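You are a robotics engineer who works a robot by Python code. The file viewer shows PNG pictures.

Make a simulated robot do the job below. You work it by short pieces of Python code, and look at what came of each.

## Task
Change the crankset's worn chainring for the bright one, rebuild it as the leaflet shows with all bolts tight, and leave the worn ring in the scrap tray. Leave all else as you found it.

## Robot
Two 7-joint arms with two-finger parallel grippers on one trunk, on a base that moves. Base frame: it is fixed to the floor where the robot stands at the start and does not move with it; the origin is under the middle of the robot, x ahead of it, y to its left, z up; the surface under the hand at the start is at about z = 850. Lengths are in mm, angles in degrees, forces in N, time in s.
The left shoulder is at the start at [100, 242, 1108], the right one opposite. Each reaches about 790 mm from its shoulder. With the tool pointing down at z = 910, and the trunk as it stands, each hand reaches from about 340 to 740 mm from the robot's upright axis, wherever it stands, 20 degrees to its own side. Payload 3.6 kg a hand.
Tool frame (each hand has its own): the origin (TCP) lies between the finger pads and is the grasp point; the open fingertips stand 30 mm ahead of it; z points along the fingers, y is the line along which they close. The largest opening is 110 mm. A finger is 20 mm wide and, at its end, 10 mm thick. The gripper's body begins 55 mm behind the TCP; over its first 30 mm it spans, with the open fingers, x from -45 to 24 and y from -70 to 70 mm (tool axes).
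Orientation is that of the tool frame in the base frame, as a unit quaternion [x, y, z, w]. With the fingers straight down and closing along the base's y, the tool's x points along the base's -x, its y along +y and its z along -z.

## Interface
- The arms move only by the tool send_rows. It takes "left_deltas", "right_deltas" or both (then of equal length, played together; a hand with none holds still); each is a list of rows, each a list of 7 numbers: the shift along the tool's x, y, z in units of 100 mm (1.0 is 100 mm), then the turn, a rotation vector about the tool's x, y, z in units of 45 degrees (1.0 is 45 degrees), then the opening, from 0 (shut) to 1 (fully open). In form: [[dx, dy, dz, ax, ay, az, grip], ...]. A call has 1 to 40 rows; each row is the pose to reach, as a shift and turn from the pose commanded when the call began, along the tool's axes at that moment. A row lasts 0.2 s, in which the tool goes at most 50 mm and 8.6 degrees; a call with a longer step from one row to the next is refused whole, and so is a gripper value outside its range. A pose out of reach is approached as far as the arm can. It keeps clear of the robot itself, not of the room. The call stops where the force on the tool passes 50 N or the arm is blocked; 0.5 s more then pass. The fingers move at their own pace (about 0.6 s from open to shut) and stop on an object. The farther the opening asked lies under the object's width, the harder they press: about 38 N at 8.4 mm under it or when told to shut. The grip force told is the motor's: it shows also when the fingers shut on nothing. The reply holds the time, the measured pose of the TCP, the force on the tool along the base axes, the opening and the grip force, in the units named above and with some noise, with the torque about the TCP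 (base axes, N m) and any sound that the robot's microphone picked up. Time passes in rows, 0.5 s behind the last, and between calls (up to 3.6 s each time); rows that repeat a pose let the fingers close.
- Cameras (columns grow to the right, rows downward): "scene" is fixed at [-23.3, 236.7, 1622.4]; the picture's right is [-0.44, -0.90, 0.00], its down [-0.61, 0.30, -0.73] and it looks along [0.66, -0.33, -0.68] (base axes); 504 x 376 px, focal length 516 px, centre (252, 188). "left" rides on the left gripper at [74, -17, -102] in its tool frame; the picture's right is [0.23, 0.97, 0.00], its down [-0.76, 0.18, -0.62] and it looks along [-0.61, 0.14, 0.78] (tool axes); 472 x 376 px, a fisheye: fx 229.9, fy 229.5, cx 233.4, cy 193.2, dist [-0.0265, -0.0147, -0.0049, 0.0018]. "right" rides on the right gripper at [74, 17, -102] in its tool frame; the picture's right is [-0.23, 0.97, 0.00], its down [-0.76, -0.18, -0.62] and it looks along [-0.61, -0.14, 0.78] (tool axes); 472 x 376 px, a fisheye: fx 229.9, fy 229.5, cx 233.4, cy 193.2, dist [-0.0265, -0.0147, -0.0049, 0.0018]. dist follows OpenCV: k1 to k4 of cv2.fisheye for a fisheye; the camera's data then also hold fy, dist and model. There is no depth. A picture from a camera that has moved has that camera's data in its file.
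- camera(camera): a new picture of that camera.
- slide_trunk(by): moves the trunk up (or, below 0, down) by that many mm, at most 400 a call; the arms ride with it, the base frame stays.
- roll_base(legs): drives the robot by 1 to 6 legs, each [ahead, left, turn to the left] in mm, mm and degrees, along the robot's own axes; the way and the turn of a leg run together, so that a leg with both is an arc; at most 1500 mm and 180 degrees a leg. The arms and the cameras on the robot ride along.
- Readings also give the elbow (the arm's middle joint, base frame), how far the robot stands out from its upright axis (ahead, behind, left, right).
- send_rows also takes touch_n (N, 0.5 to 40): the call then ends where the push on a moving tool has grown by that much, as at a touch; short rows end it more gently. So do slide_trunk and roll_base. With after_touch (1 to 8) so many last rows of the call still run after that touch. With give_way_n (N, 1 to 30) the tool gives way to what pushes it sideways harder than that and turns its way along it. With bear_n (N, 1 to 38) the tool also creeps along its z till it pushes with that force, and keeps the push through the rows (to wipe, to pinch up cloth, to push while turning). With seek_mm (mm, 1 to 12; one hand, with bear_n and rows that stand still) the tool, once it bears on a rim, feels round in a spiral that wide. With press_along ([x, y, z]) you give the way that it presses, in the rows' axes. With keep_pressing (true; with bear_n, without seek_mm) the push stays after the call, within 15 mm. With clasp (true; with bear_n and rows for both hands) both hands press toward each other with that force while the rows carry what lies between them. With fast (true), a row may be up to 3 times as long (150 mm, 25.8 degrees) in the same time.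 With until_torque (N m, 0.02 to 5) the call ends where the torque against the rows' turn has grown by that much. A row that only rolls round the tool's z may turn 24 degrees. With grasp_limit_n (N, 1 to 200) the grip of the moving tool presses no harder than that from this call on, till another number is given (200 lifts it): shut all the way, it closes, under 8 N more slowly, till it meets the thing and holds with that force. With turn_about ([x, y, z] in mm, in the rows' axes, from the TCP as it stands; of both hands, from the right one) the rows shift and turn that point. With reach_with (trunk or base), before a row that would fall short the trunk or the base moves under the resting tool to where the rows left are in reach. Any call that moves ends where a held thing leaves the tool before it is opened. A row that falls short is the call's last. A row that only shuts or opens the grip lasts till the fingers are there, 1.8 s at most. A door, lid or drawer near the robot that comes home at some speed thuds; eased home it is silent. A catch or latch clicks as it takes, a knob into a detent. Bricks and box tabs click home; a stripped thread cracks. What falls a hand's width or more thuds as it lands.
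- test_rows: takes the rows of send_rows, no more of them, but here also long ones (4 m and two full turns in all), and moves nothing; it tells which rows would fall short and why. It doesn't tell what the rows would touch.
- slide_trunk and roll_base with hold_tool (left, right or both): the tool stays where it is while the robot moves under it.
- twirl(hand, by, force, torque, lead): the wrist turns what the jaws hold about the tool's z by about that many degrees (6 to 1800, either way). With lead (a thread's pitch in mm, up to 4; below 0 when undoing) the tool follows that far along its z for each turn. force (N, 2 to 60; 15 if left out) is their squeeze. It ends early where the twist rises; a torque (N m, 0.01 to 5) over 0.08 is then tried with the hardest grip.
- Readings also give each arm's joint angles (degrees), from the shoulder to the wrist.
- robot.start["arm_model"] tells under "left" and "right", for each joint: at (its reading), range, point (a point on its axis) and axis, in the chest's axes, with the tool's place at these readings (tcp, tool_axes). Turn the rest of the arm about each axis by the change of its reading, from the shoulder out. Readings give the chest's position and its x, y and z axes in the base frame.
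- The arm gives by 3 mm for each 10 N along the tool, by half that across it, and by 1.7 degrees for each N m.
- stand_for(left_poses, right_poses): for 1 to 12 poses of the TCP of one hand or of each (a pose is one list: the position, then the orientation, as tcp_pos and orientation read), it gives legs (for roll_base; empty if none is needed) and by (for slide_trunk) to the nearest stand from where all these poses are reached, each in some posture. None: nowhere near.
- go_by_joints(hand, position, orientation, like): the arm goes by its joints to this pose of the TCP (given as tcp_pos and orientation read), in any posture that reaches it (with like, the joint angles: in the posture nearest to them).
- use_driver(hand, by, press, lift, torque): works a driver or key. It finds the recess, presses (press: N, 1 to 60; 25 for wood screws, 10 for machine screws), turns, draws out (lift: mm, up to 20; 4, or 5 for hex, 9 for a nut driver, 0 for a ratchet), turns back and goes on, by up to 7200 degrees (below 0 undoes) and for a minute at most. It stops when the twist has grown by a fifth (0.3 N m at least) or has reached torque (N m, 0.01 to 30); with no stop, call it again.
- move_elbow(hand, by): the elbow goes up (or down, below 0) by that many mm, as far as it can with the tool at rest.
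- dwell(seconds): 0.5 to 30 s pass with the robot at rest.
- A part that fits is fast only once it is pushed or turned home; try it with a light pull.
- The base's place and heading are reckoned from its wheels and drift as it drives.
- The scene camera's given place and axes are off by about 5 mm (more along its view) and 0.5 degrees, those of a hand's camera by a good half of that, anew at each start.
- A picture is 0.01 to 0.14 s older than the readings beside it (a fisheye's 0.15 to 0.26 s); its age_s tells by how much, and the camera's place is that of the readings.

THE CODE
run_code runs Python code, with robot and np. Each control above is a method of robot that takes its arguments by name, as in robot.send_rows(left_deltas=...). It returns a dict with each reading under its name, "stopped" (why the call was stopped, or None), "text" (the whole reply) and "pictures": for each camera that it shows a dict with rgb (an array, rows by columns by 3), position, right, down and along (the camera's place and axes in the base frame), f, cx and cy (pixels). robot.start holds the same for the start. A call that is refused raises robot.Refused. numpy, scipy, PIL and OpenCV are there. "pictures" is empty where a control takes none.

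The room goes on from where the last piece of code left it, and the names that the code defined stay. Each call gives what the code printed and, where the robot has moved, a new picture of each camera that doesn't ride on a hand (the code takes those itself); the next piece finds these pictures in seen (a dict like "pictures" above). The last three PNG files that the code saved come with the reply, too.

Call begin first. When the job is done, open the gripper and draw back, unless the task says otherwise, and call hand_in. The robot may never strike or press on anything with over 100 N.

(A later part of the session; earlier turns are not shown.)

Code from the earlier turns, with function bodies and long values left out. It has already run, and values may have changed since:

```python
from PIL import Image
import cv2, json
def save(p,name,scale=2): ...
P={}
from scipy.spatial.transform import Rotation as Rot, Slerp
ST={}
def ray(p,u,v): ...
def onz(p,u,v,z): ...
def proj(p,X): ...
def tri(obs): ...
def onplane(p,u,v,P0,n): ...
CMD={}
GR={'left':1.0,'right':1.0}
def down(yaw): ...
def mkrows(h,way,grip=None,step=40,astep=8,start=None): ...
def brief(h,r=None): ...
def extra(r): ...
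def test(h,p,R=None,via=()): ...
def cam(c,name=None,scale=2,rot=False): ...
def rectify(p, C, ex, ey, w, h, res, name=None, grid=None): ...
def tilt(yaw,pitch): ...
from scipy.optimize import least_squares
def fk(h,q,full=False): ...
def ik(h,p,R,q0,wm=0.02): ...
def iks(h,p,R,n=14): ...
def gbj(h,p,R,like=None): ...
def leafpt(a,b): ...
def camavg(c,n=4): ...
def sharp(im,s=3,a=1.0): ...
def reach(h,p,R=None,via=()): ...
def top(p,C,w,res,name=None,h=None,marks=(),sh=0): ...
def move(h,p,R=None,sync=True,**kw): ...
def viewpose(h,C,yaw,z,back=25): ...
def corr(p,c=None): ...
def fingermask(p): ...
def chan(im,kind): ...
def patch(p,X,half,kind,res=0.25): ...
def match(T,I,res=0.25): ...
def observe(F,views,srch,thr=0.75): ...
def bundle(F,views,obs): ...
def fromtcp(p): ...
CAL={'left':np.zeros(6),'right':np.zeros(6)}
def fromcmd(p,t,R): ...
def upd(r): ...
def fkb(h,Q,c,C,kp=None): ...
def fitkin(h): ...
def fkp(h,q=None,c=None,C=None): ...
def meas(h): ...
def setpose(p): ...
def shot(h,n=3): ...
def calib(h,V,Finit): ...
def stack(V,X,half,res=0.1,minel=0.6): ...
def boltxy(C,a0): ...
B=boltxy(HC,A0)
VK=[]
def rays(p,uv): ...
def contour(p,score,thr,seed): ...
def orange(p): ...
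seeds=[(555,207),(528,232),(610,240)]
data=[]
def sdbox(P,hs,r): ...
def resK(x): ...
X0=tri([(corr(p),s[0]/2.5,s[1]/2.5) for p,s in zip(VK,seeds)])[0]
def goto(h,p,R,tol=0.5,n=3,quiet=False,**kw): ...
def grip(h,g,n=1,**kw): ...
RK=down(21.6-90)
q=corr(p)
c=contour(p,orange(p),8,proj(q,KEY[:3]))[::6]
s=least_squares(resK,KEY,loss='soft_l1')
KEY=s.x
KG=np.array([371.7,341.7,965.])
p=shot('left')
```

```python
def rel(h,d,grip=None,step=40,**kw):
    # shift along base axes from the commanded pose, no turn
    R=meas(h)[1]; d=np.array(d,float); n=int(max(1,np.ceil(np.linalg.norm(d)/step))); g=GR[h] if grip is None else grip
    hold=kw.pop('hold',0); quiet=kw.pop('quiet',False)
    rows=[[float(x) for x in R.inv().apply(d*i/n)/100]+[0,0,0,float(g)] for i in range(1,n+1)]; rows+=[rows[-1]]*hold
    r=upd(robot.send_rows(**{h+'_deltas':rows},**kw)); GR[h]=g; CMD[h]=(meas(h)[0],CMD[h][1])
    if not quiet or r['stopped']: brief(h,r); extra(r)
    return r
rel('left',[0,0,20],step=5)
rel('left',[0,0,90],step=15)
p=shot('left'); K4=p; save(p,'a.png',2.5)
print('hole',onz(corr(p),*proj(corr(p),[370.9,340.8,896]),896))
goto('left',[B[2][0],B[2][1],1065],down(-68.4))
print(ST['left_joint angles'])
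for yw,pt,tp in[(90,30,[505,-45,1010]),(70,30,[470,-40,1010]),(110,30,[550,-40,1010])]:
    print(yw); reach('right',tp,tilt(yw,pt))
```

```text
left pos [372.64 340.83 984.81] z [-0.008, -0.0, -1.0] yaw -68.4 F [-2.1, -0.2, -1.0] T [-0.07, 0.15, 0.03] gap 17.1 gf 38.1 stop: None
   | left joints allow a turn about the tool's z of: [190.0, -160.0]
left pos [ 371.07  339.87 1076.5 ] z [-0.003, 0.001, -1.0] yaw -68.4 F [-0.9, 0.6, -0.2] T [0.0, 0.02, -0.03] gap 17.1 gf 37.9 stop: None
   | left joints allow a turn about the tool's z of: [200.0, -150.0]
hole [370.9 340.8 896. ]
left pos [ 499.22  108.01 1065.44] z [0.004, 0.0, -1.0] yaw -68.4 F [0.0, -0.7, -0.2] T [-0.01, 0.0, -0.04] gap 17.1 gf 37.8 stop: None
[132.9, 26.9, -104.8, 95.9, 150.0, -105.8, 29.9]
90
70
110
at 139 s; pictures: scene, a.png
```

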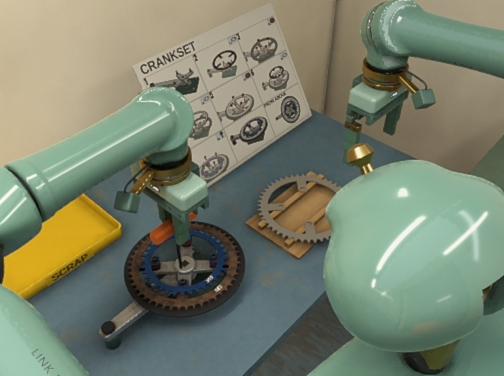

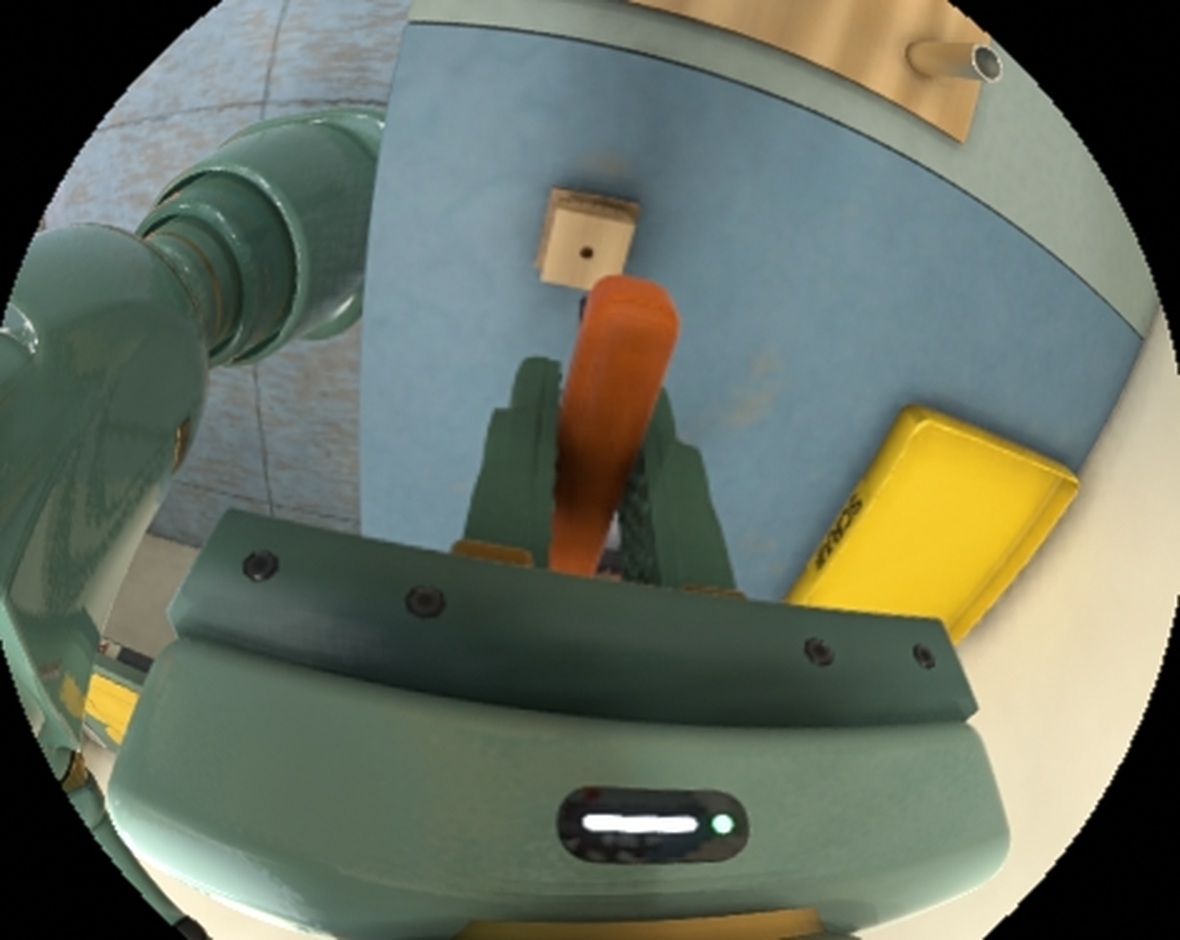

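```python
RO=tilt(90,35); PO=np.array([515,5,985.])
if reach('right',PO,RO,via=[(np.array([515,-120,1040]),RO)]):
    move('right',PO,RO,via=[(np.array([515,-120,1040]),RO)],step=30)
KT=[]
def obsleft():
    p=shot('right'); p['L']=meas('left'); return p
KT.append(obsleft()); save(KT[-1],'a.png',2.5)
```

```text
right pos [516.71   3.17 984.4 ] z [0.004, 0.573, -0.819] yaw 89.9 F [0.4, 0.2, 0.1] T [-0.04, 0.01, 0.02] gap 110.2 gf 0.1 stop: None
   | right joints allow a turn about the tool's z of: [210.0, -190.0]
at 143 s; pictures: scene, a.png
```

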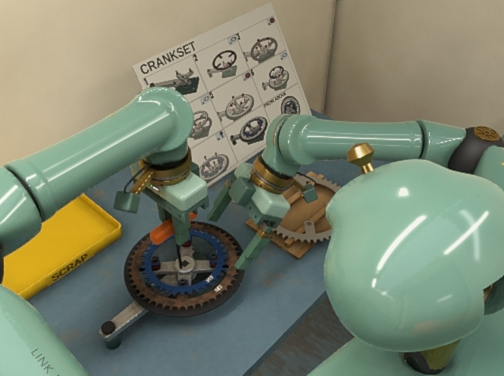

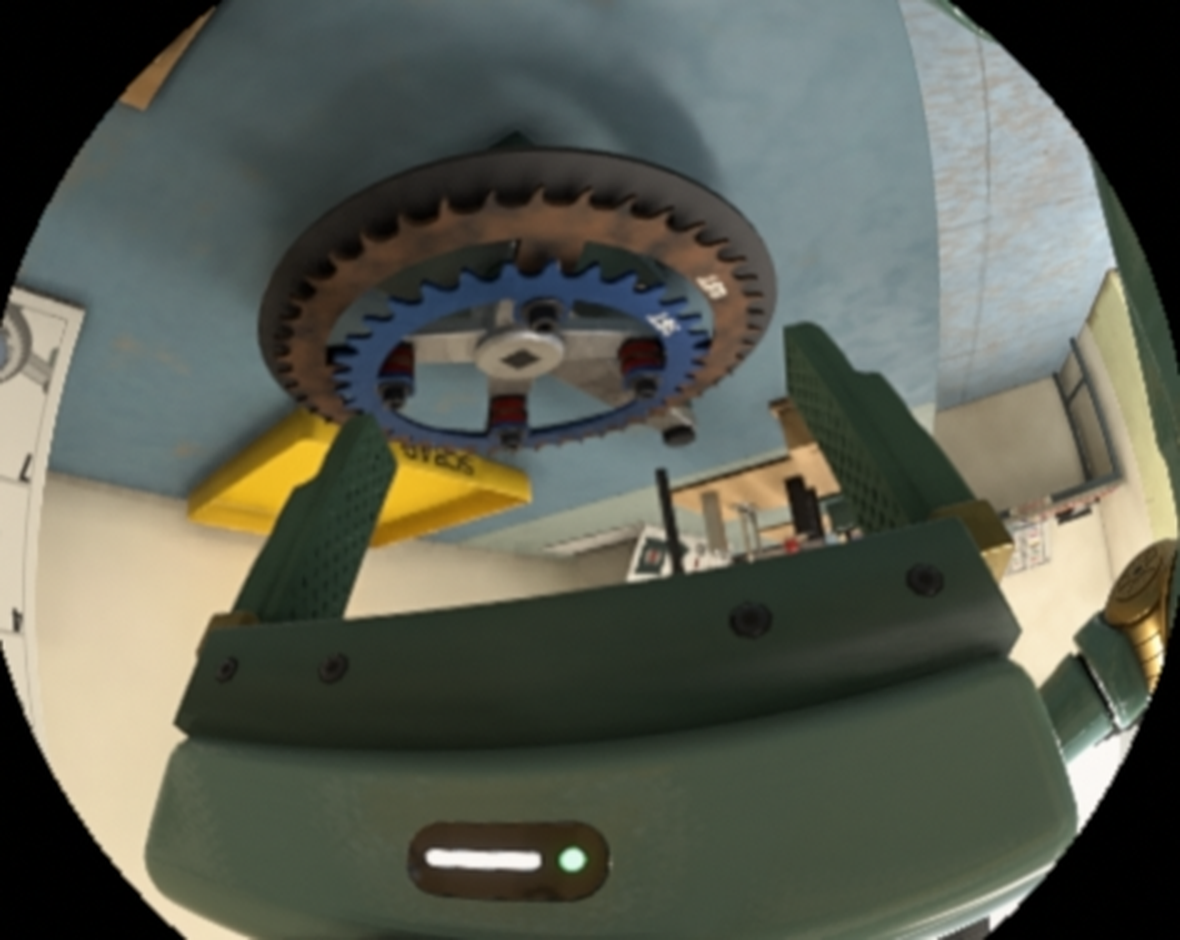

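```python
def side(p,X,w,h,res,gain=1.0):
    q=corr(p); d=np.array(X,float)-q['position']; d[2]=0; d/=np.linalg.norm(d); ex=np.array([d[1],-d[0],0])
    im=rectify(q,X,ex,[0,0,-1],w,h,res); return np.ascontiguousarray(np.clip(im*float(gain),0,255).astype(np.uint8)),ex
CAL['right']=np.array([-0.88,0.63,-0.95,-0.97,1.53,0.4])*0.3
for yw in (-158.4,-248.4,-158.4,21.6):
    if reach('left',[B[2][0],B[2][1],1065],down(yw),via=[(np.r_[B[2],1065],down(-68.4))] if yw>0 else ()):
        goto('left',[B[2][0],B[2][1],1065],down(yw),via=[(np.r_[B[2],1065],down(-68.4))] if yw>0 else ()); KT.append(obsleft())
ims=[]
for p in KT:
    T,R=p['L']; X=T+R.apply([0,0,100]); im,ex=side(p,X,24,70,0.1,1.5); cv2.line(im,(120,0),(120,700),(0,255,0),1); cv2.line(im,(0,350),(240,350),(0,255,0),1); ims.append(im); print(X,R.inv().apply(ex))
Image.fromarray(np.hstack(ims)).save('a.png')
```

```text
left pos [ 499.14  108.4  1064.55] z [-0.0, -0.0, -1.0] yaw -158.4 F [-0.2, 0.6, -0.7] T [-0.01, 0.0, -0.02] gap 17.1 gf 37.6 stop: None
left pos [ 500.9   107.66 1064.82] z [0.002, 0.001, -1.0] yaw 111.6 F [-0.4, 0.3, -0.2] T [0.02, 0.01, -0.02] gap 17.1 gf 38.0 stop: None
left pos [ 501.03  108.25 1064.68] z [-0.003, -0.005, -1.0] yaw -158.5 F [0.2, -0.4, -1.1] T [-0.01, -0.03, -0.02] gap 17.1 gf 37.9 stop: None
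NOT IN REACH: left hand would fall short: row 10 (row 10: joint 5, 6, 7 at its end (1 is at the shoulder); short by 2.0 mm and 20.0 degrees; another posture of the arm reaches the last pose; with reach_with the robot looks for a place from which the rows are in reach)
[499.84 106.71 964.68] [-0.37  0.93  0.  ]
[499.13 108.33 964.55] [ 0.93  0.37 -0.  ]
[501.08 107.9  964.74] [ 0.38 -0.93  0.  ]
[501.11 108.61 965.33] [ 0.93  0.38 -0.  ]
at 157 s; pictures: scene, a.png
```

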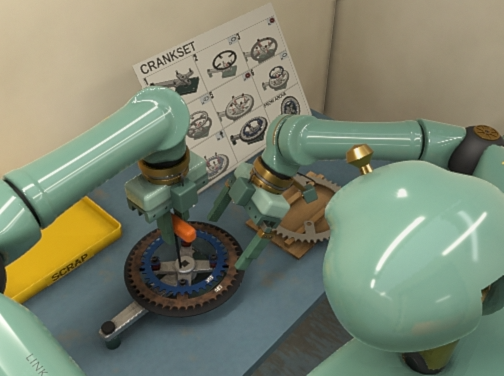

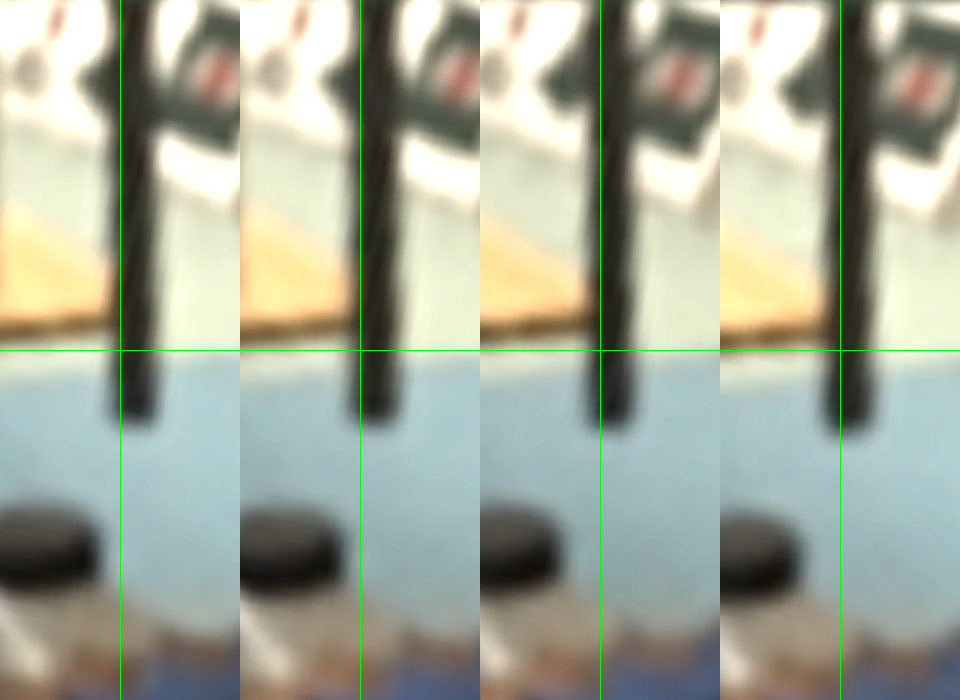

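```python
KL=107.5; ZH=923.5
move('right',PO+[0,-25,0],RO,quiet=True)
goto('left',[B[2][0],B[2][1],ZH+6+KL],down(-120),step=15)
def sidecheck(X,name='a.png',w=50,h=50,res=0.07,gain=1.6):
    p=obsleft(); im,ex=side(p,X,w,h,res,gain); H,W=im.shape[:2]
    cv2.drawMarker(im,(W//2,H//2),(0,255,0),cv2.MARKER_CROSS,15,1)
    if name: Image.fromarray(im).save(name)
    return p,im
p,im=sidecheck(np.r_[B[2],ZH])
```

```text
left pos [ 499.94  108.12 1036.7 ] z [0.001, 0.003, -1.0] yaw -119.9 F [0.4, -0.2, -1.3] T [-0.01, -0.03, -0.04] gap 17.1 gf 38.3 stop: None
at 161 s; pictures: scene, a.png
```

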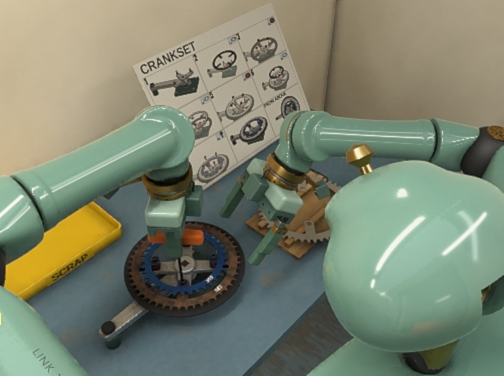

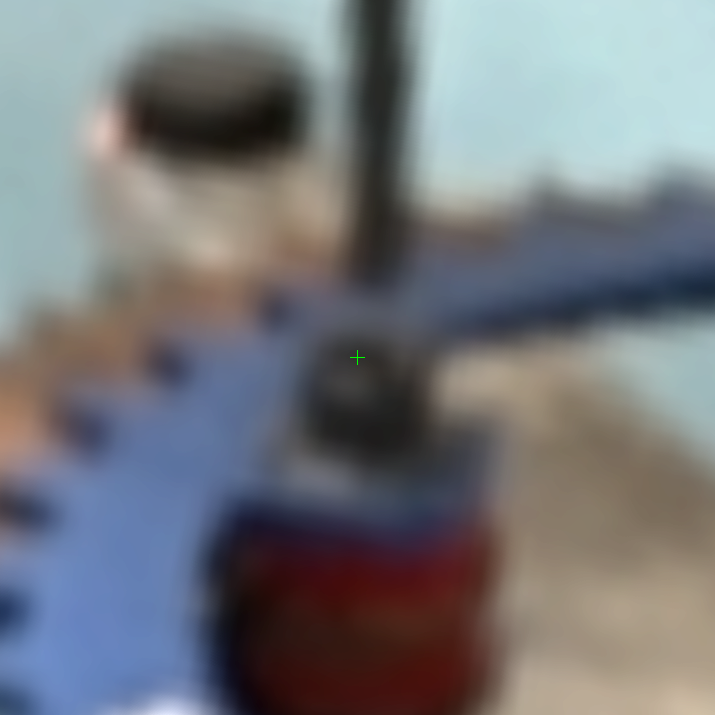

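```python
r=upd(robot.use_driver(hand='left',by=-360,press=10,lift=5)); print(r['text'])
p,im=sidecheck(np.r_[B[2],ZH])
```

```text
clock: 197.0
left_tcp_pos: [499.2, 108.5, 1030.9]
left_orientation: [-0.112, 0.994, -0.001, -0.001]
left_wrist_force: [1.0, -1.9, 1.1]
left_torque: [-0.12, -0.05, -0.03]
left_finger_gap: 17.1
left_grasp_force: 38.1
left_joint angles: [143.6, 21.9, -124.5, 98.5, 151.4, -84.9, 96.1]
left_elbow: [332.9, 334.9, 1295.0]
right_tcp_pos: [515.1, -19.7, 984.0]
right_orientation: [-0.674, 0.675, 0.212, 0.215]
right_wrist_force: [0.2, 0.0, -0.4]
right_torque: [-0.02, 0.02, -0.01]
right_finger_gap: 110.2
right_grasp_force: 0.0
right_joint angles: [101.5, 31.9, -83.4, 99.5, 124.9, -75.1, -3.9]
right_elbow: [376.5, -382.8, 1110.2]
trunk travel left (down, up): [-229.0, 534.0]
robot x, y, heading: [-2.0, -2.8, 0.2]
stands out: [586.0, 270.0, 409.0, 447.0]
chest position: [78.5, 0.8, 1115.3]
chest axes: [[0.9757, 0.0, -0.2191], [0.0, 1.0, 0.0001], [0.2191, -0.0001, 0.9757]]
turned: -359.0
at 198 s; pictures: scene, a.png
```

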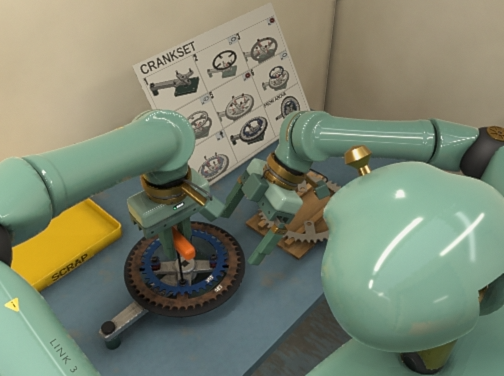

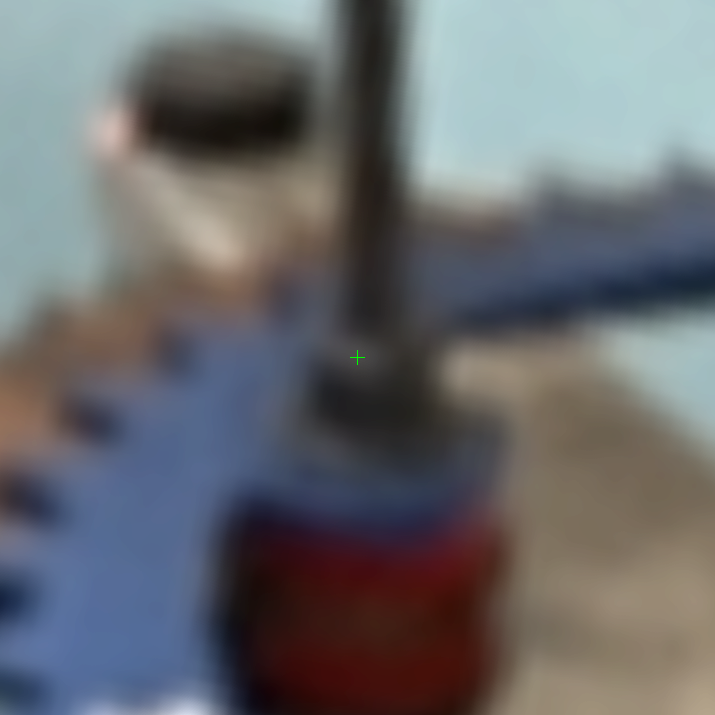

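```python
print(meas('left')[0])
rel('left',[0,0,15],step=5)
p1=obsleft()
X=np.r_[B[2],ZH]
a=side(KT[0],X,36,36,0.06,1.8)[0]; b=side(p1,X,36,36,0.06,1.8)[0]
for im in(a,b): cv2.drawMarker(im,(300,300),(0,255,0),cv2.MARKER_CROSS,15,1)
Image.fromarray(np.hstack([a,b])).save('a.png')
```

```text
[ 500.12  108.52 1031.19]
left pos [ 499.65  108.27 1046.41] z [-0.003, -0.001, -1.0] yaw 12.9 F [0.4, -0.1, -0.2] T [0.02, 0.02, 0.0] gap 17.1 gf 38.1 stop: None
   | left joints allow a turn about the tool's z of: [330.0, -90.0]
at 199 s; pictures: scene, a.png
```

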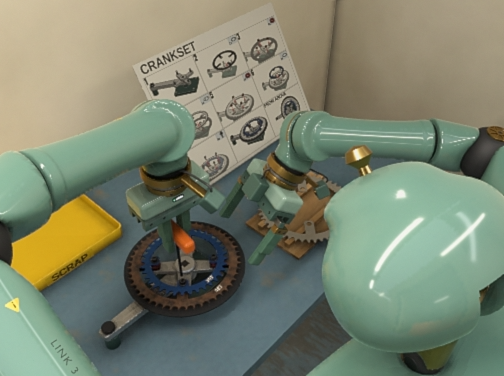

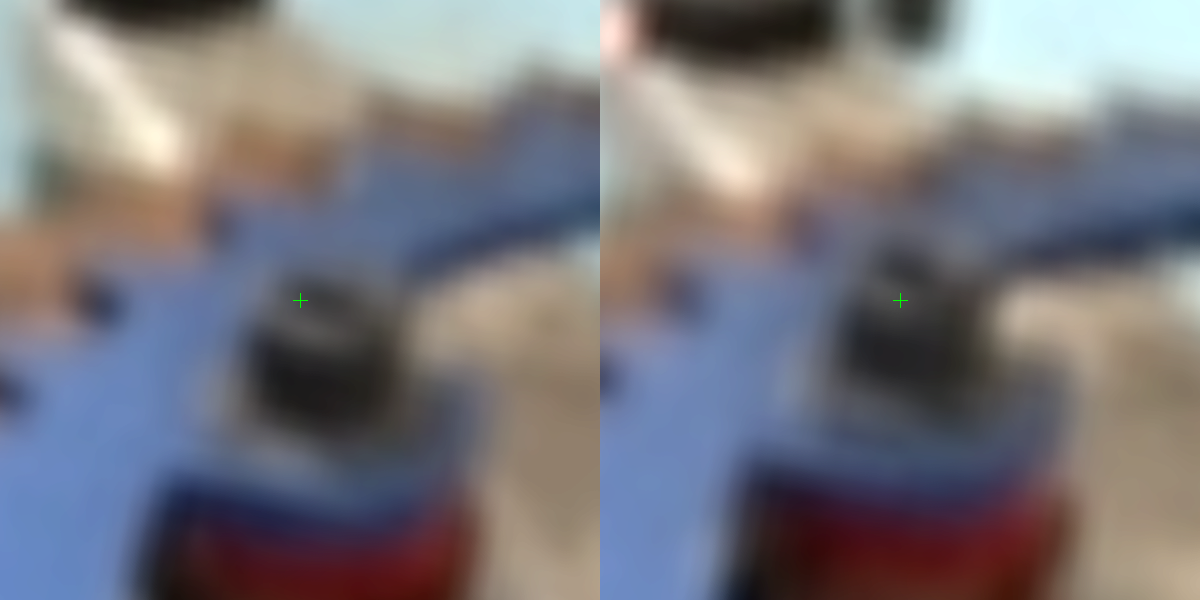

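```python
move('right',[545,-85,990],RO,quiet=True)
def drive(k,by,zh=ZH,yaw=-120,**kw):
    pm=meas('left')[0]
    goto('left',[B[k][0],B[k][1],zh+18+KL],down(yaw),tol=1.5,quiet=True)
    goto('left',[B[k][0],B[k][1],zh+6+KL],down(yaw),step=15,tol=0.7)
    p0=obsleft()
    r=upd(robot.use_driver(hand='left',by=by,press=10,lift=5,**kw)); brief('left',r); extra(r); print('clock',r['clock'])
    rel('left',[0,0,16],step=5)
    p1=obsleft(); X=np.r_[B[k],ZH]
    a=side(p0,X,36,36,0.08,1.8)[0]; b=side(p1,X,36,36,0.08,1.8)[0]
    for im in(a,b): cv2.drawMarker(im,(225,225),(0,255,0),cv2.MARKER_CROSS,15,1)
    return np.hstack([a,b])
im=drive(0,-450); Image.fromarray(im).save('a.png')
```

```text
left pos [ 595.66   67.05 1037.86] z [0.001, -0.001, -1.0] yaw -119.9 F [0.1, -0.6, -0.6] T [0.03, -0.02, 0.01] gap 17.1 gf 37.7 stop: None
left pos [ 595.36   67.75 1030.53] z [-0.005, -0.005, -1.0] yaw 134.8 F [-0.2, -0.6, 0.1] T [-0.06, 0.05, 0.01] gap 17.1 gf 37.6 stop: None
   | turned: -448.0
clock 255.7
left pos [ 596.     67.29 1044.98] z [-0.004, -0.003, -1.0] yaw 134.7 F [0.9, -0.7, -1.0] T [0.0, 0.03, 0.02] gap 17.1 gf 38.5 stop: None
   | left joints allow a turn about the tool's z of: [70.0, -320.0]
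at 257 s; pictures: scene, a.png
```

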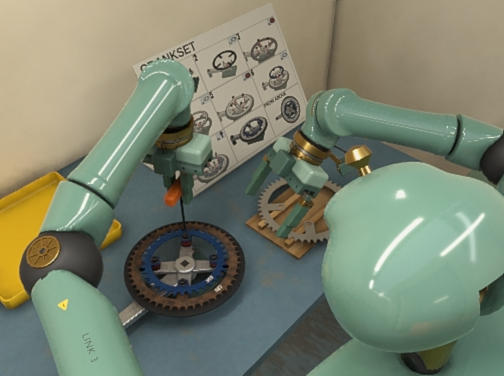

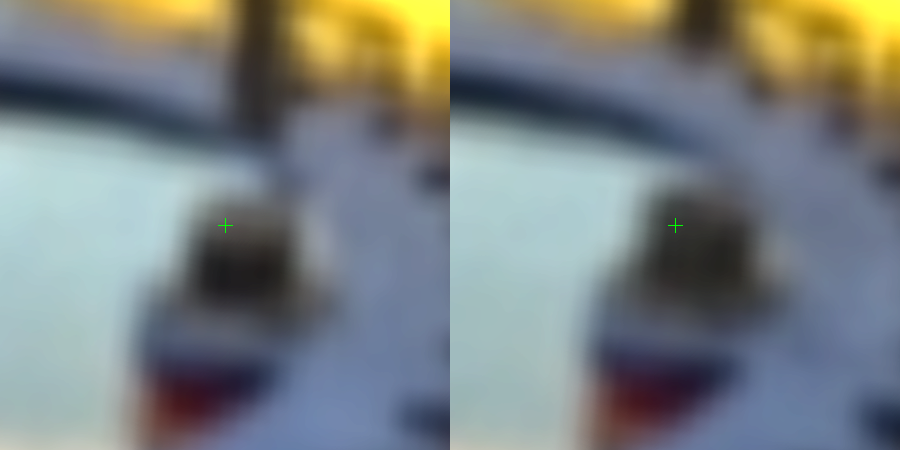

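```python
def yawof(h):
    M=meas(h)[1].as_matrix(); y=np.degrees(np.arctan2(-M[0,1],M[1,1])); j7=ST[h+'_joint angles'][6]
    est=(j7-100) if h=='left' else (100-j7)
    return y+360*np.round((est-y)/360)
def unwind(h,yaw):
    y=yawof(h)
    if abs(y-yaw)>150: move(h,meas(h)[0],down((y+yaw)/2),quiet=True)
print(yawof('left'),yawof('right'))
unwind('left',-120); im1=drive(1,-400)
unwind('left',-120); im3=drive(3,-400)
Image.fromarray(np.vstack([im1,im3])).save('a.png')
```

```text
-225.2859983358599 90.32183129619918
left pos [ 567.66  135.09 1036.86] z [-0.001, 0.001, -1.0] yaw -120.0 F [-1.2, 0.7, -1.2] T [0.03, -0.01, 0.01] gap 17.1 gf 38.5 stop: None
left pos [ 568.4   135.88 1030.37] z [-0.0, 0.002, -1.0] yaw 38.4 F [0.3, -0.8, -2.2] T [-0.06, -0.07, -0.02] gap 17.1 gf 38.2 stop: None
   | turned: -399.0
clock 299.6
left pos [ 568.08  137.36 1046.35] z [-0.001, 0.002, -1.0] yaw 38.5 F [0.0, 0.3, -0.7] T [-0.01, -0.01, 0.04] gap 17.1 gf 38.1 stop: None
   | left joints allow a turn about the tool's z of: [340.0, -70.0]
left pos [ 528.43   39.66 1036.1 ] z [-0.004, 0.001, -1.0] yaw -119.9 F [-0.7, 0.4, -1.4] T [0.06, 0.01, 0.02] gap 17.1 gf 37.9 stop: None
left pos [ 527.67   40.63 1031.  ] z [-0.004, -0.005, -1.0] yaw 46.0 F [-0.7, 0.1, -0.9] T [-0.08, -0.03, -0.01] gap 17.1 gf 37.8 stop: None
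   | turned: -398.0
clock 346.5
left pos [ 527.33   40.46 1045.97] z [-0.005, -0.004, -1.0] yaw 45.9 F [-0.4, -0.2, -0.1] T [0.0, 0.0, -0.02] gap 17.1 gf 37.9 stop: None
   | left joints allow a turn about the tool's z of: [360.0, -40.0]
at 348 s; pictures: scene, a.png
```

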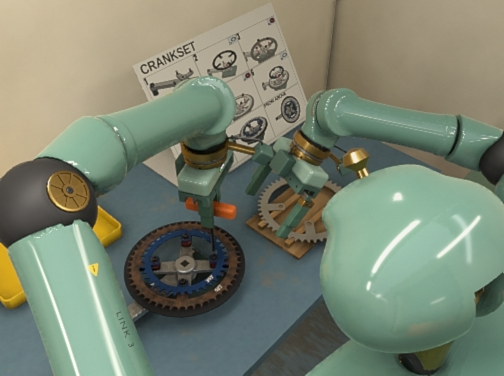

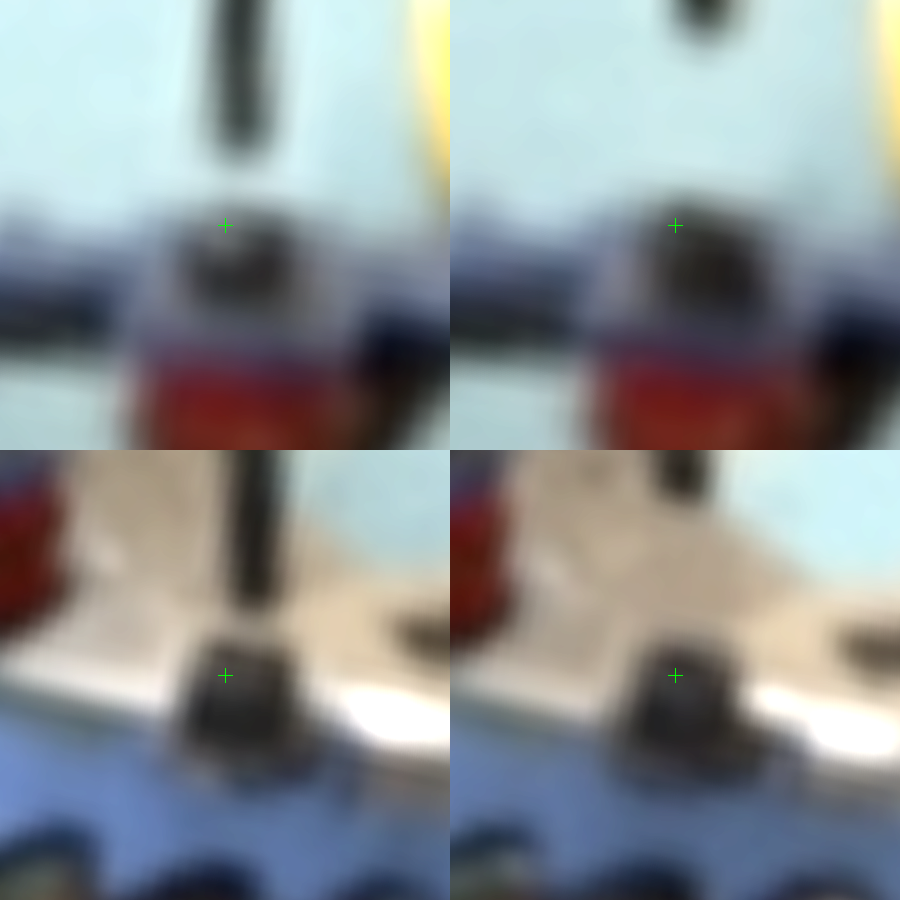

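```python
def blob(p,X,half,kind='dark',res=0.1,frac=0.5):
    q=corr(p); xs=np.arange(-half,half+1e-6,res)
    G=np.asarray(X,float)+xs[None,:,None]*np.array([1.,0,0])+xs[:,None,None]*np.array([0,1.,0])
    uv=proj(q,G).astype(np.float32); im=cv2.remap(p['rgb'].astype(np.float32),uv[...,0],uv[...,1],cv2.INTER_CUBIC)
    s=-im.mean(2) if kind=='dark' else kind(im)
    thr=np.median(s)+frac*(s.max()-np.median(s)); m=(s>thr).astype(np.uint8)
    n,lab=cv2.connectedComponents(m); l=lab[np.unravel_index(s.argmax(),s.shape)]; mm=lab==l
    return G[mm].mean(0),2*np.sqrt(mm.sum()/np.pi)*res
print(blob(K4,[371,341,896],9))
move('left',[520,80,1085],down(-20),quiet=True)
goto('left',[371,341,1070],RK)
K5=shot('left'); print(blob(K5,[371,341,896],9))
goto('left',[345,341,1040],RK)
K6=shot('left'); save(K6,'a.png',2.5)
goto('left',[385,310,1050],RK)
K7=shot('left'); print(blob(K7,[371,341,896],9)); save(K7,'b.png',2.5)
```

```text
(array([370.59, 340.44, 896.  ]), np.float64(5.833840332985718))
left pos [ 371.06  341.59 1069.03] z [-0.004, -0.003, -1.0] yaw -68.4 F [0.4, -0.1, -0.1] T [-0.01, 0.0, 0.0] gap 17.1 gf 38.3 stop: None
(array([370.09, 340.86, 896.  ]), np.float64(5.952668017786611))
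left pos [ 344.93  339.96 1039.37] z [-0.001, 0.004, -1.0] yaw -68.8 F [0.1, 0.4, -0.1] T [0.01, -0.01, -0.01] gap 17.1 gf 37.8 stop: None
left pos [ 385.43  310.56 1050.61] z [-0.001, -0.004, -1.0] yaw -68.8 F [0.3, 0.1, -0.8] T [-0.01, 0.01, 0.02] gap 17.1 gf 37.6 stop: None
(array([370.23, 340.71, 896.  ]), np.float64(5.989982501697053))
at 362 s; pictures: scene, a.png, b.png
```

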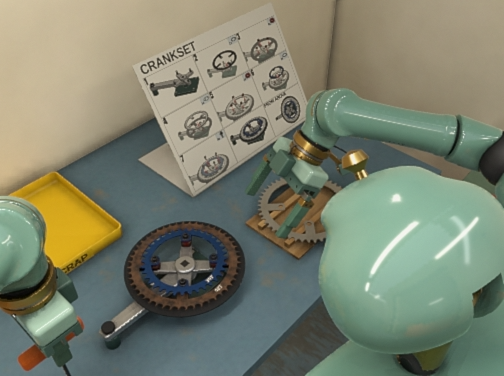

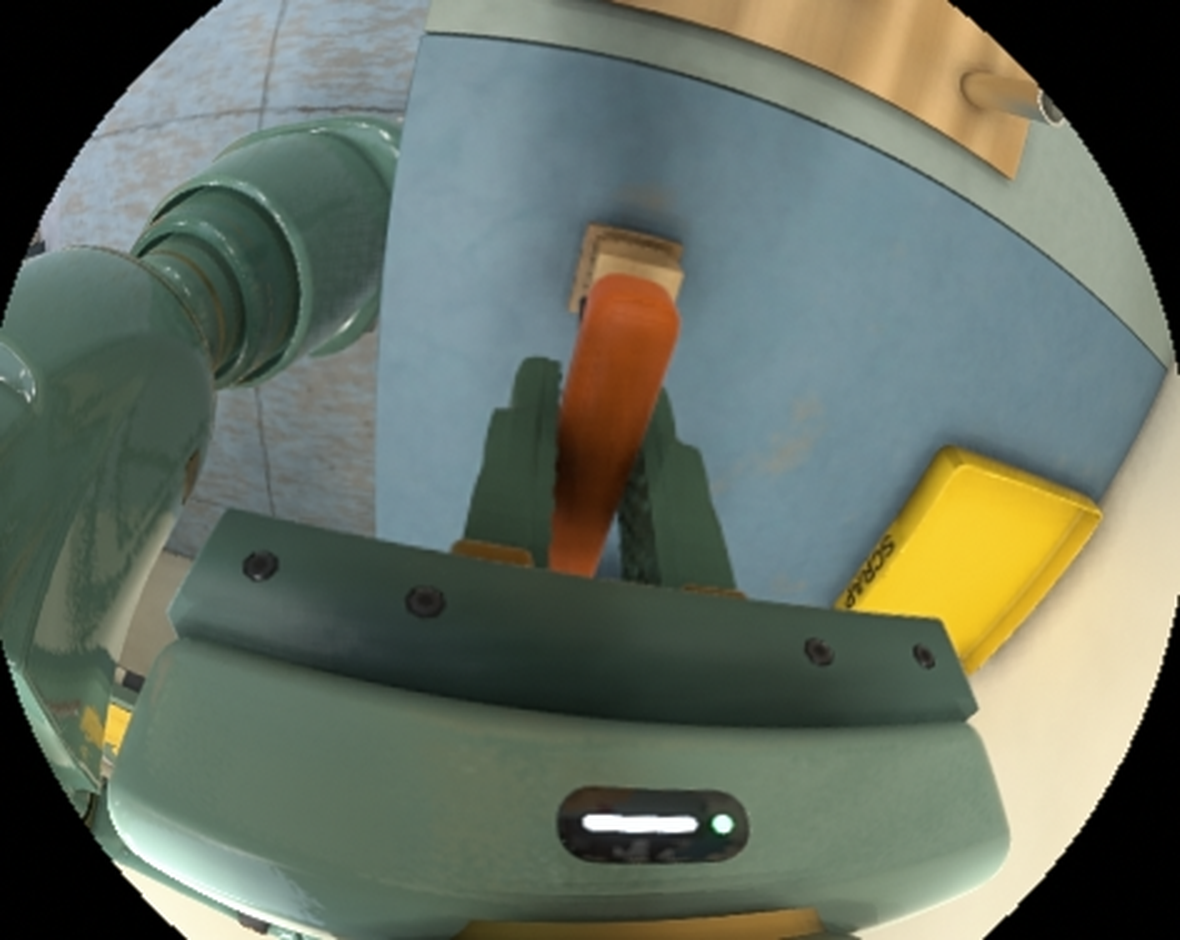

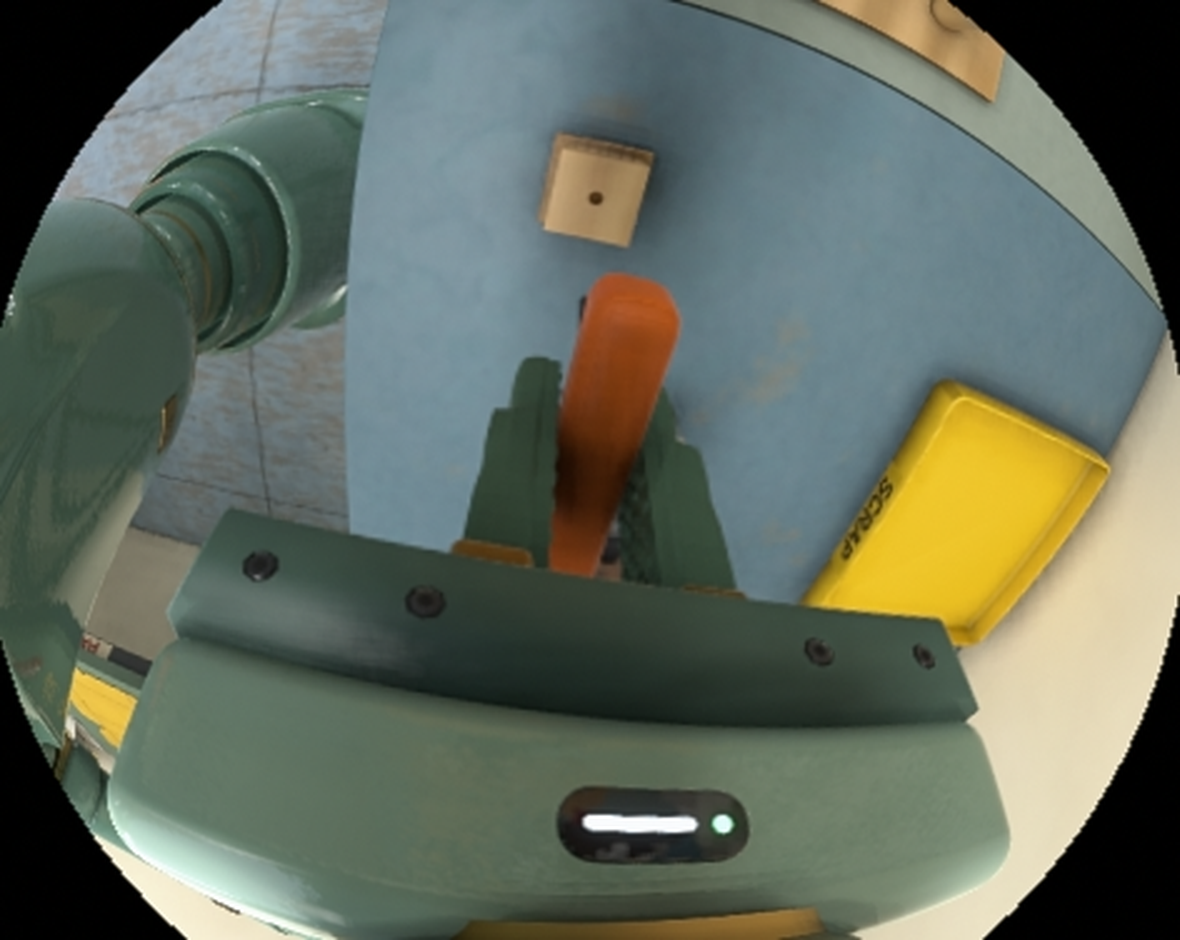

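```python
KH=np.array([370.3,340.7])
def tipgoto(h,X,R,L,**kw): return goto(h,np.array(X,float)-R.apply([0,0,L]),R,**kw)
tipgoto('left',[*KH,902],RK,KL,step=20)
r=rel('left',[0,0,-16],step=2,touch_n=3)
pm,Rm=meas('left'); print('tip',pm+Rm.apply([0,0,KL]))
```

```text
left pos [ 369.69  340.48 1009.4 ] z [-0.0, 0.005, -1.0] yaw -68.3 F [-0.1, -0.1, -0.6] T [0.02, -0.02, -0.02] gap 17.1 gf 38.0 stop: None
left pos [370.47 340.99 993.83] z [-0.0, -0.004, -1.0] yaw -68.3 F [-0.1, 0.1, -0.3] T [-0.02, -0.01, -0.03] gap 17.1 gf 37.6 stop: None
   | left joints allow a turn about the tool's z of: [200.0, -150.0]
tip [370.44 340.52 886.33]
at 367 s; pictures: scene
```

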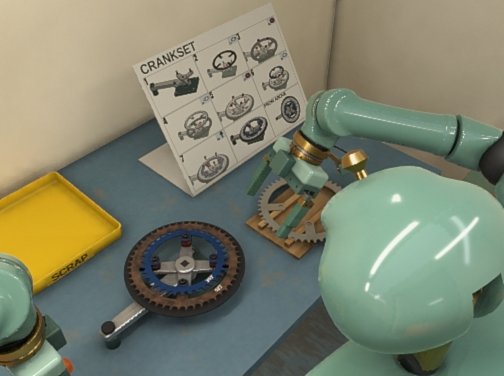

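```python
r=rel('left',[0,0,-33],step=2,touch_n=3)
pm,Rm=meas('left'); print('tip',pm+Rm.apply([0,0,KL]))
if pm[2]<968:
    KPUT=meas('left')
    grip('left',0.4,2)
    rel('left',[0,0,70],step=20)
    p=shot('left'); save(p,'a.png',2)
```

```text
left pos [370.25 340.73 964.89] z [-0.002, -0.002, -1.0] yaw -68.4 F [0.5, -0.2, -0.5] T [0.04, 0.03, 0.0] gap 17.1 gf 38.2 stop: stopped in row 17 (left hand): the force on the tool changed by as much as was asked; the commanded pose now lies on the row's line, as far along as the tool got
   | left joints allow a turn about the tool's z of: [190.0, -150.0] | stopped in row 17 (left hand): the force on the tool changed by as much as was asked; the commanded pose now lies on the row's line, as far along as the tool got
tip [370.06 340.47 857.39]
left pos [370.32 340.43 965.18] z [-0.002, -0.004, -1.0] yaw -68.3 F [-0.2, 0.7, 0.3] T [0.01, 0.05, 0.02] gap 44.3 gf 0.1 stop: None
   | left joints allow a turn about the tool's z of: [190.0, -150.0]
left pos [ 369.46  340.89 1036.58] z [-0.001, -0.003, -1.0] yaw -68.4 F [0.4, -0.7, 0.2] T [0.02, 0.02, 0.01] gap 44.3 gf 0.1 stop: None
   | left joints allow a turn about the tool's z of: [210.0, -150.0]
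at 373 s; pictures: scene, a.png
```

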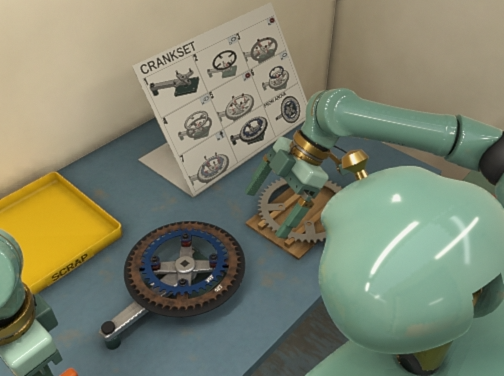

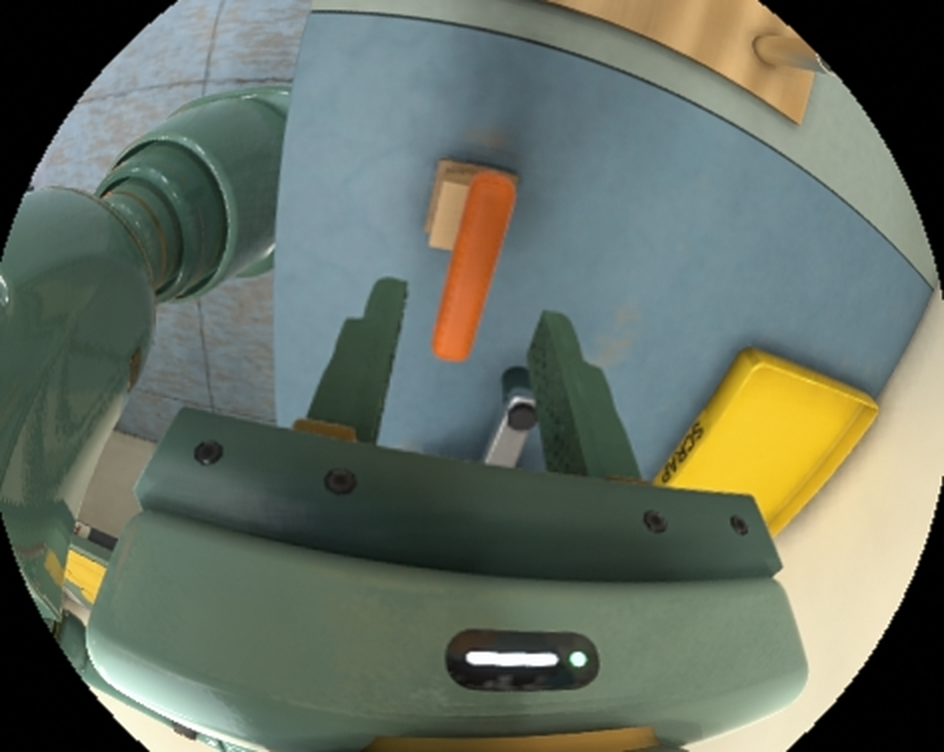

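```python
nb=np.array([0.93,0.368]); tb=np.array([-0.368,0.93])
def PB(n,t): return n*nb+t*tb
move('left',[640,300,1060],down(0),grip=0.0,quiet=True)
T1=shot('left')
marks=[(*PB(670,t),850,7) for t in(20,70,120,170)]+[(*PB(605,t),850,9) for t in(45,95,145,195)]
top(corr(T1),[700,280,850],600,0.6,'a.png',marks=marks)
goto('left',[*PB(670,95),892],down(-68.4),tol=2,step=30)
for i in range(2):
    r=rel('left',[0,0,-16],step=1,touch_n=3,quiet=True); print(meas('left')[0]); 
    r=upd(robot.dwell(seconds=0.6)); brief('left')
    if i==0: p=shot('left'); save(p,'b.png',2.5); FT=p
    rel('left',[0,0,8],quiet=True)
```

```text
left pos [588.06 335.13 891.85] z [-0.0, -0.002, -1.0] yaw -68.3 F [0.3, 1.1, -0.8] T [0.02, -0.01, -0.01] gap 0.1 gf 28.8 stop: None
left pos [587.63 335.59 880.38] z [-0.002, -0.001, -1.0] yaw -68.3 F [-2.1, -0.3, 1.6] T [0.02, 0.06, 0.01] gap 0.1 gf 28.4 stop: stopped in row 14 (left hand): the force on the tool changed by as much as was asked; the commanded pose now lies on the row's line, as far along as the tool got
   | left joints allow a turn about the tool's z of: [170.0, -190.0] | stopped in row 14 (left hand): the force on the tool changed by as much as was asked; the commanded pose now lies on the row's line, as far along as the tool got
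[587.63 335.59 880.38]
left pos [587.63 335.59 880.38] z [-0.002, -0.001, -1.0] yaw -68.3 F [-1.5, -0.4, 2.1] T [0.0, 0.07, -0.02] gap 0.1 gf 28.9 stop: None
left pos [588.33 335.6  881.  ] z [0.0, -0.002, -1.0] yaw -68.3 F [0.3, -0.4, 0.3] T [-0.01, -0.01, -0.06] gap 0.1 gf 28.7 stop: stopped in row 10 (left hand): the force on the tool changed by as much as was asked; the commanded pose now lies on the row's line, as far along as the tool got
   | left joints allow a turn about the tool's z of: [180.0, -190.0] | stopped in row 10 (left hand): the force on the tool changed by as much as was asked; the commanded pose now lies on the row's line, as far along as the tool got
[588.33 335.6  881.  ]
left pos [588.42 335.72 880.91] z [0.0, -0.002, -1.0] yaw -68.3 F [-0.5, 0.6, -0.3] T [0.0, -0.01, 0.02] gap 0.1 gf 28.0 stop: None
at 387 s; pictures: scene, a.png, b.png
```

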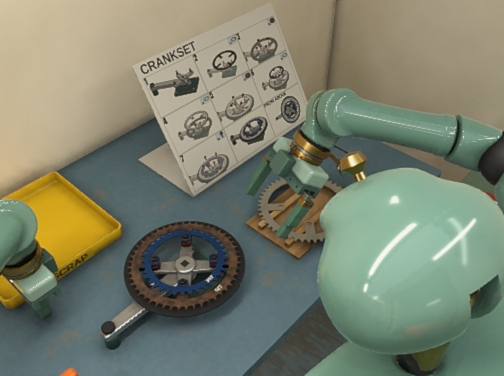

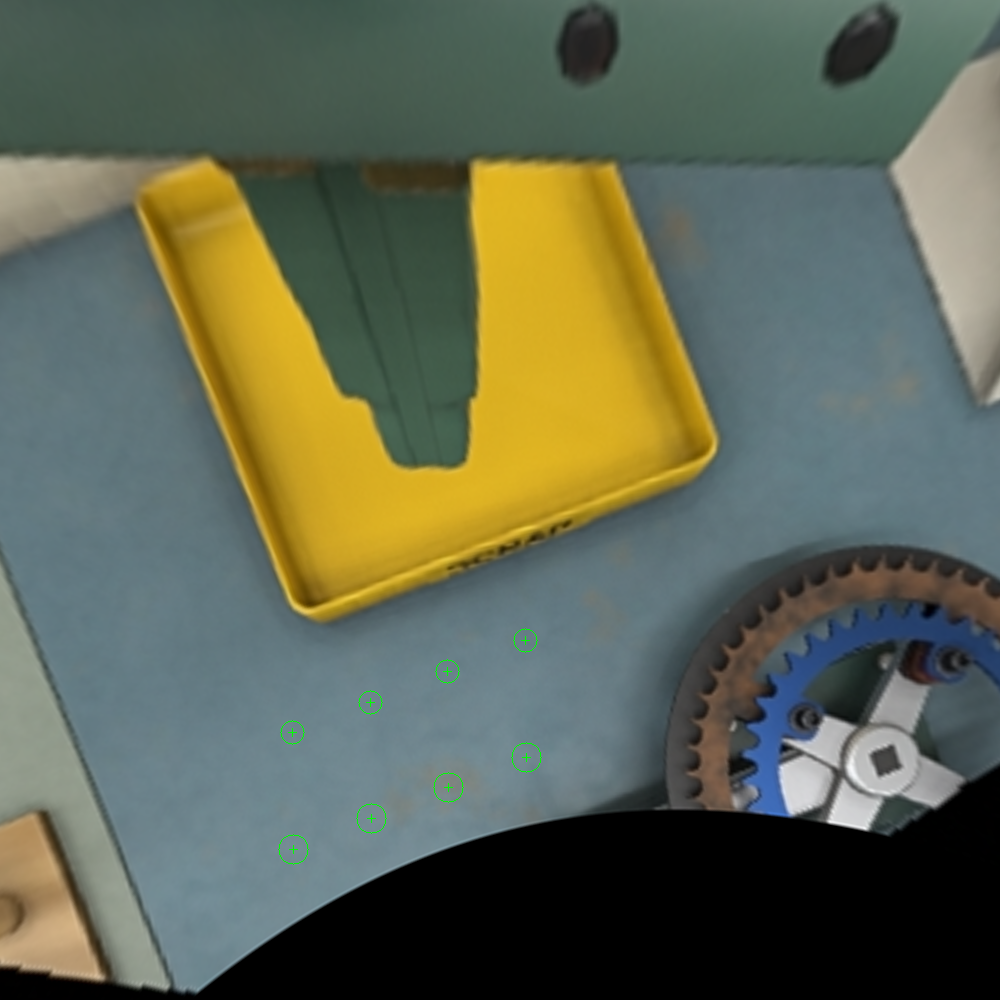

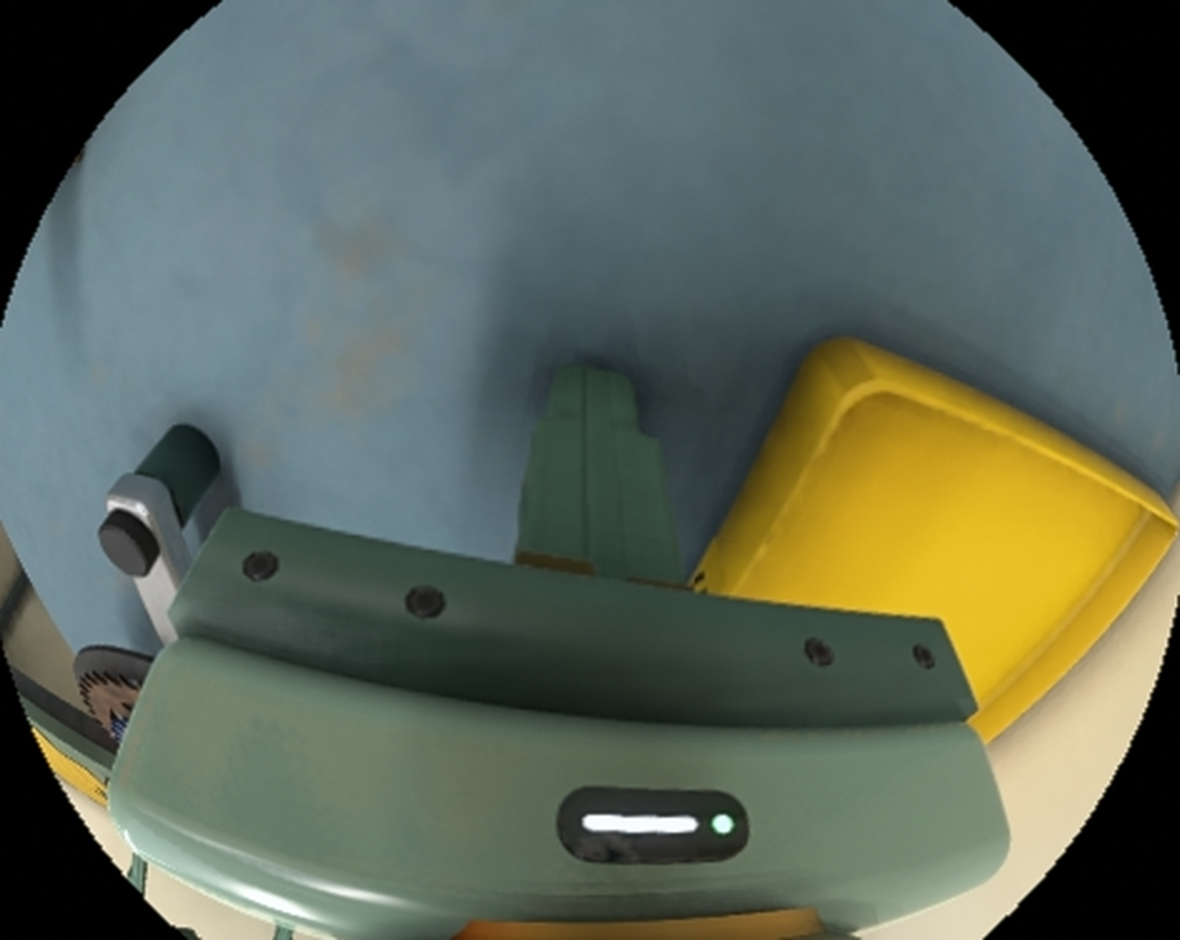

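```python
ZT=880.6
def extra(r):
    skip=('clock','left_','right_','trunk travel','robot x','stands out','chest ','left joints allow','right joints allow','stopped in row')
    t=[l for l in r['text'].split('\n') if not l.startswith(skip) and l.strip()]
    if t: print('   |',' | '.join(t))
def brief(h,r=None):
    p,R=meas(h); M=R.as_matrix()
    s=None if r is None else r['stopped']
    if s and 'changed by as much as was asked' in s: s='touch '+s[8:18]
    print(h,'pos',np.round(p,1),'z',np.round(M[:2,2],3).tolist(),'yaw %.1f'%yawof(h),'F',ST[h+'_wrist_force'],'T',ST[h+'_torque'],'gap',ST[h+'_finger_gap'],'gf',ST[h+'_grasp_force'],'stop:',s)
move('left',[588,335,990],down(-68.4),quiet=True)
move('left',[*B[2],990],down(-113.4),quiet=True)
goto('left',[*B[2],962],down(-113.4),step=15)
r=rel('left',[0,0,-12],step=1,touch_n=3)
zb=meas('left')[0][2]; print(zb)
rel('left',[0,0,6],quiet=True)
grip('left',0.2)
p=shot('left'); save(p,'a.png',2.5)
```

```text
left pos [500.2 108.4 962.8] z [-0.002, -0.007] yaw -113.3 F [-1.0, 0.4, -0.6] T [0.01, 0.01, -0.02] gap 0.1 gf 28.3 stop: None
left pos [499.8 108.8 955.8] z [-0.002, -0.007] yaw -113.4 F [-0.2, -0.2, -0.2] T [0.01, 0.02, 0.03] gap 0.1 gf 28.7 stop: touch in row 10 
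955.8448482402325
left pos [499.8 108.2 960.5] z [-0.004, -0.006] yaw -113.3 F [0.2, 0.3, 0.2] T [0.0, -0.01, 0.0] gap 22.3 gf 0.1 stop: None
at 397 s; pictures: scene, a.png
```

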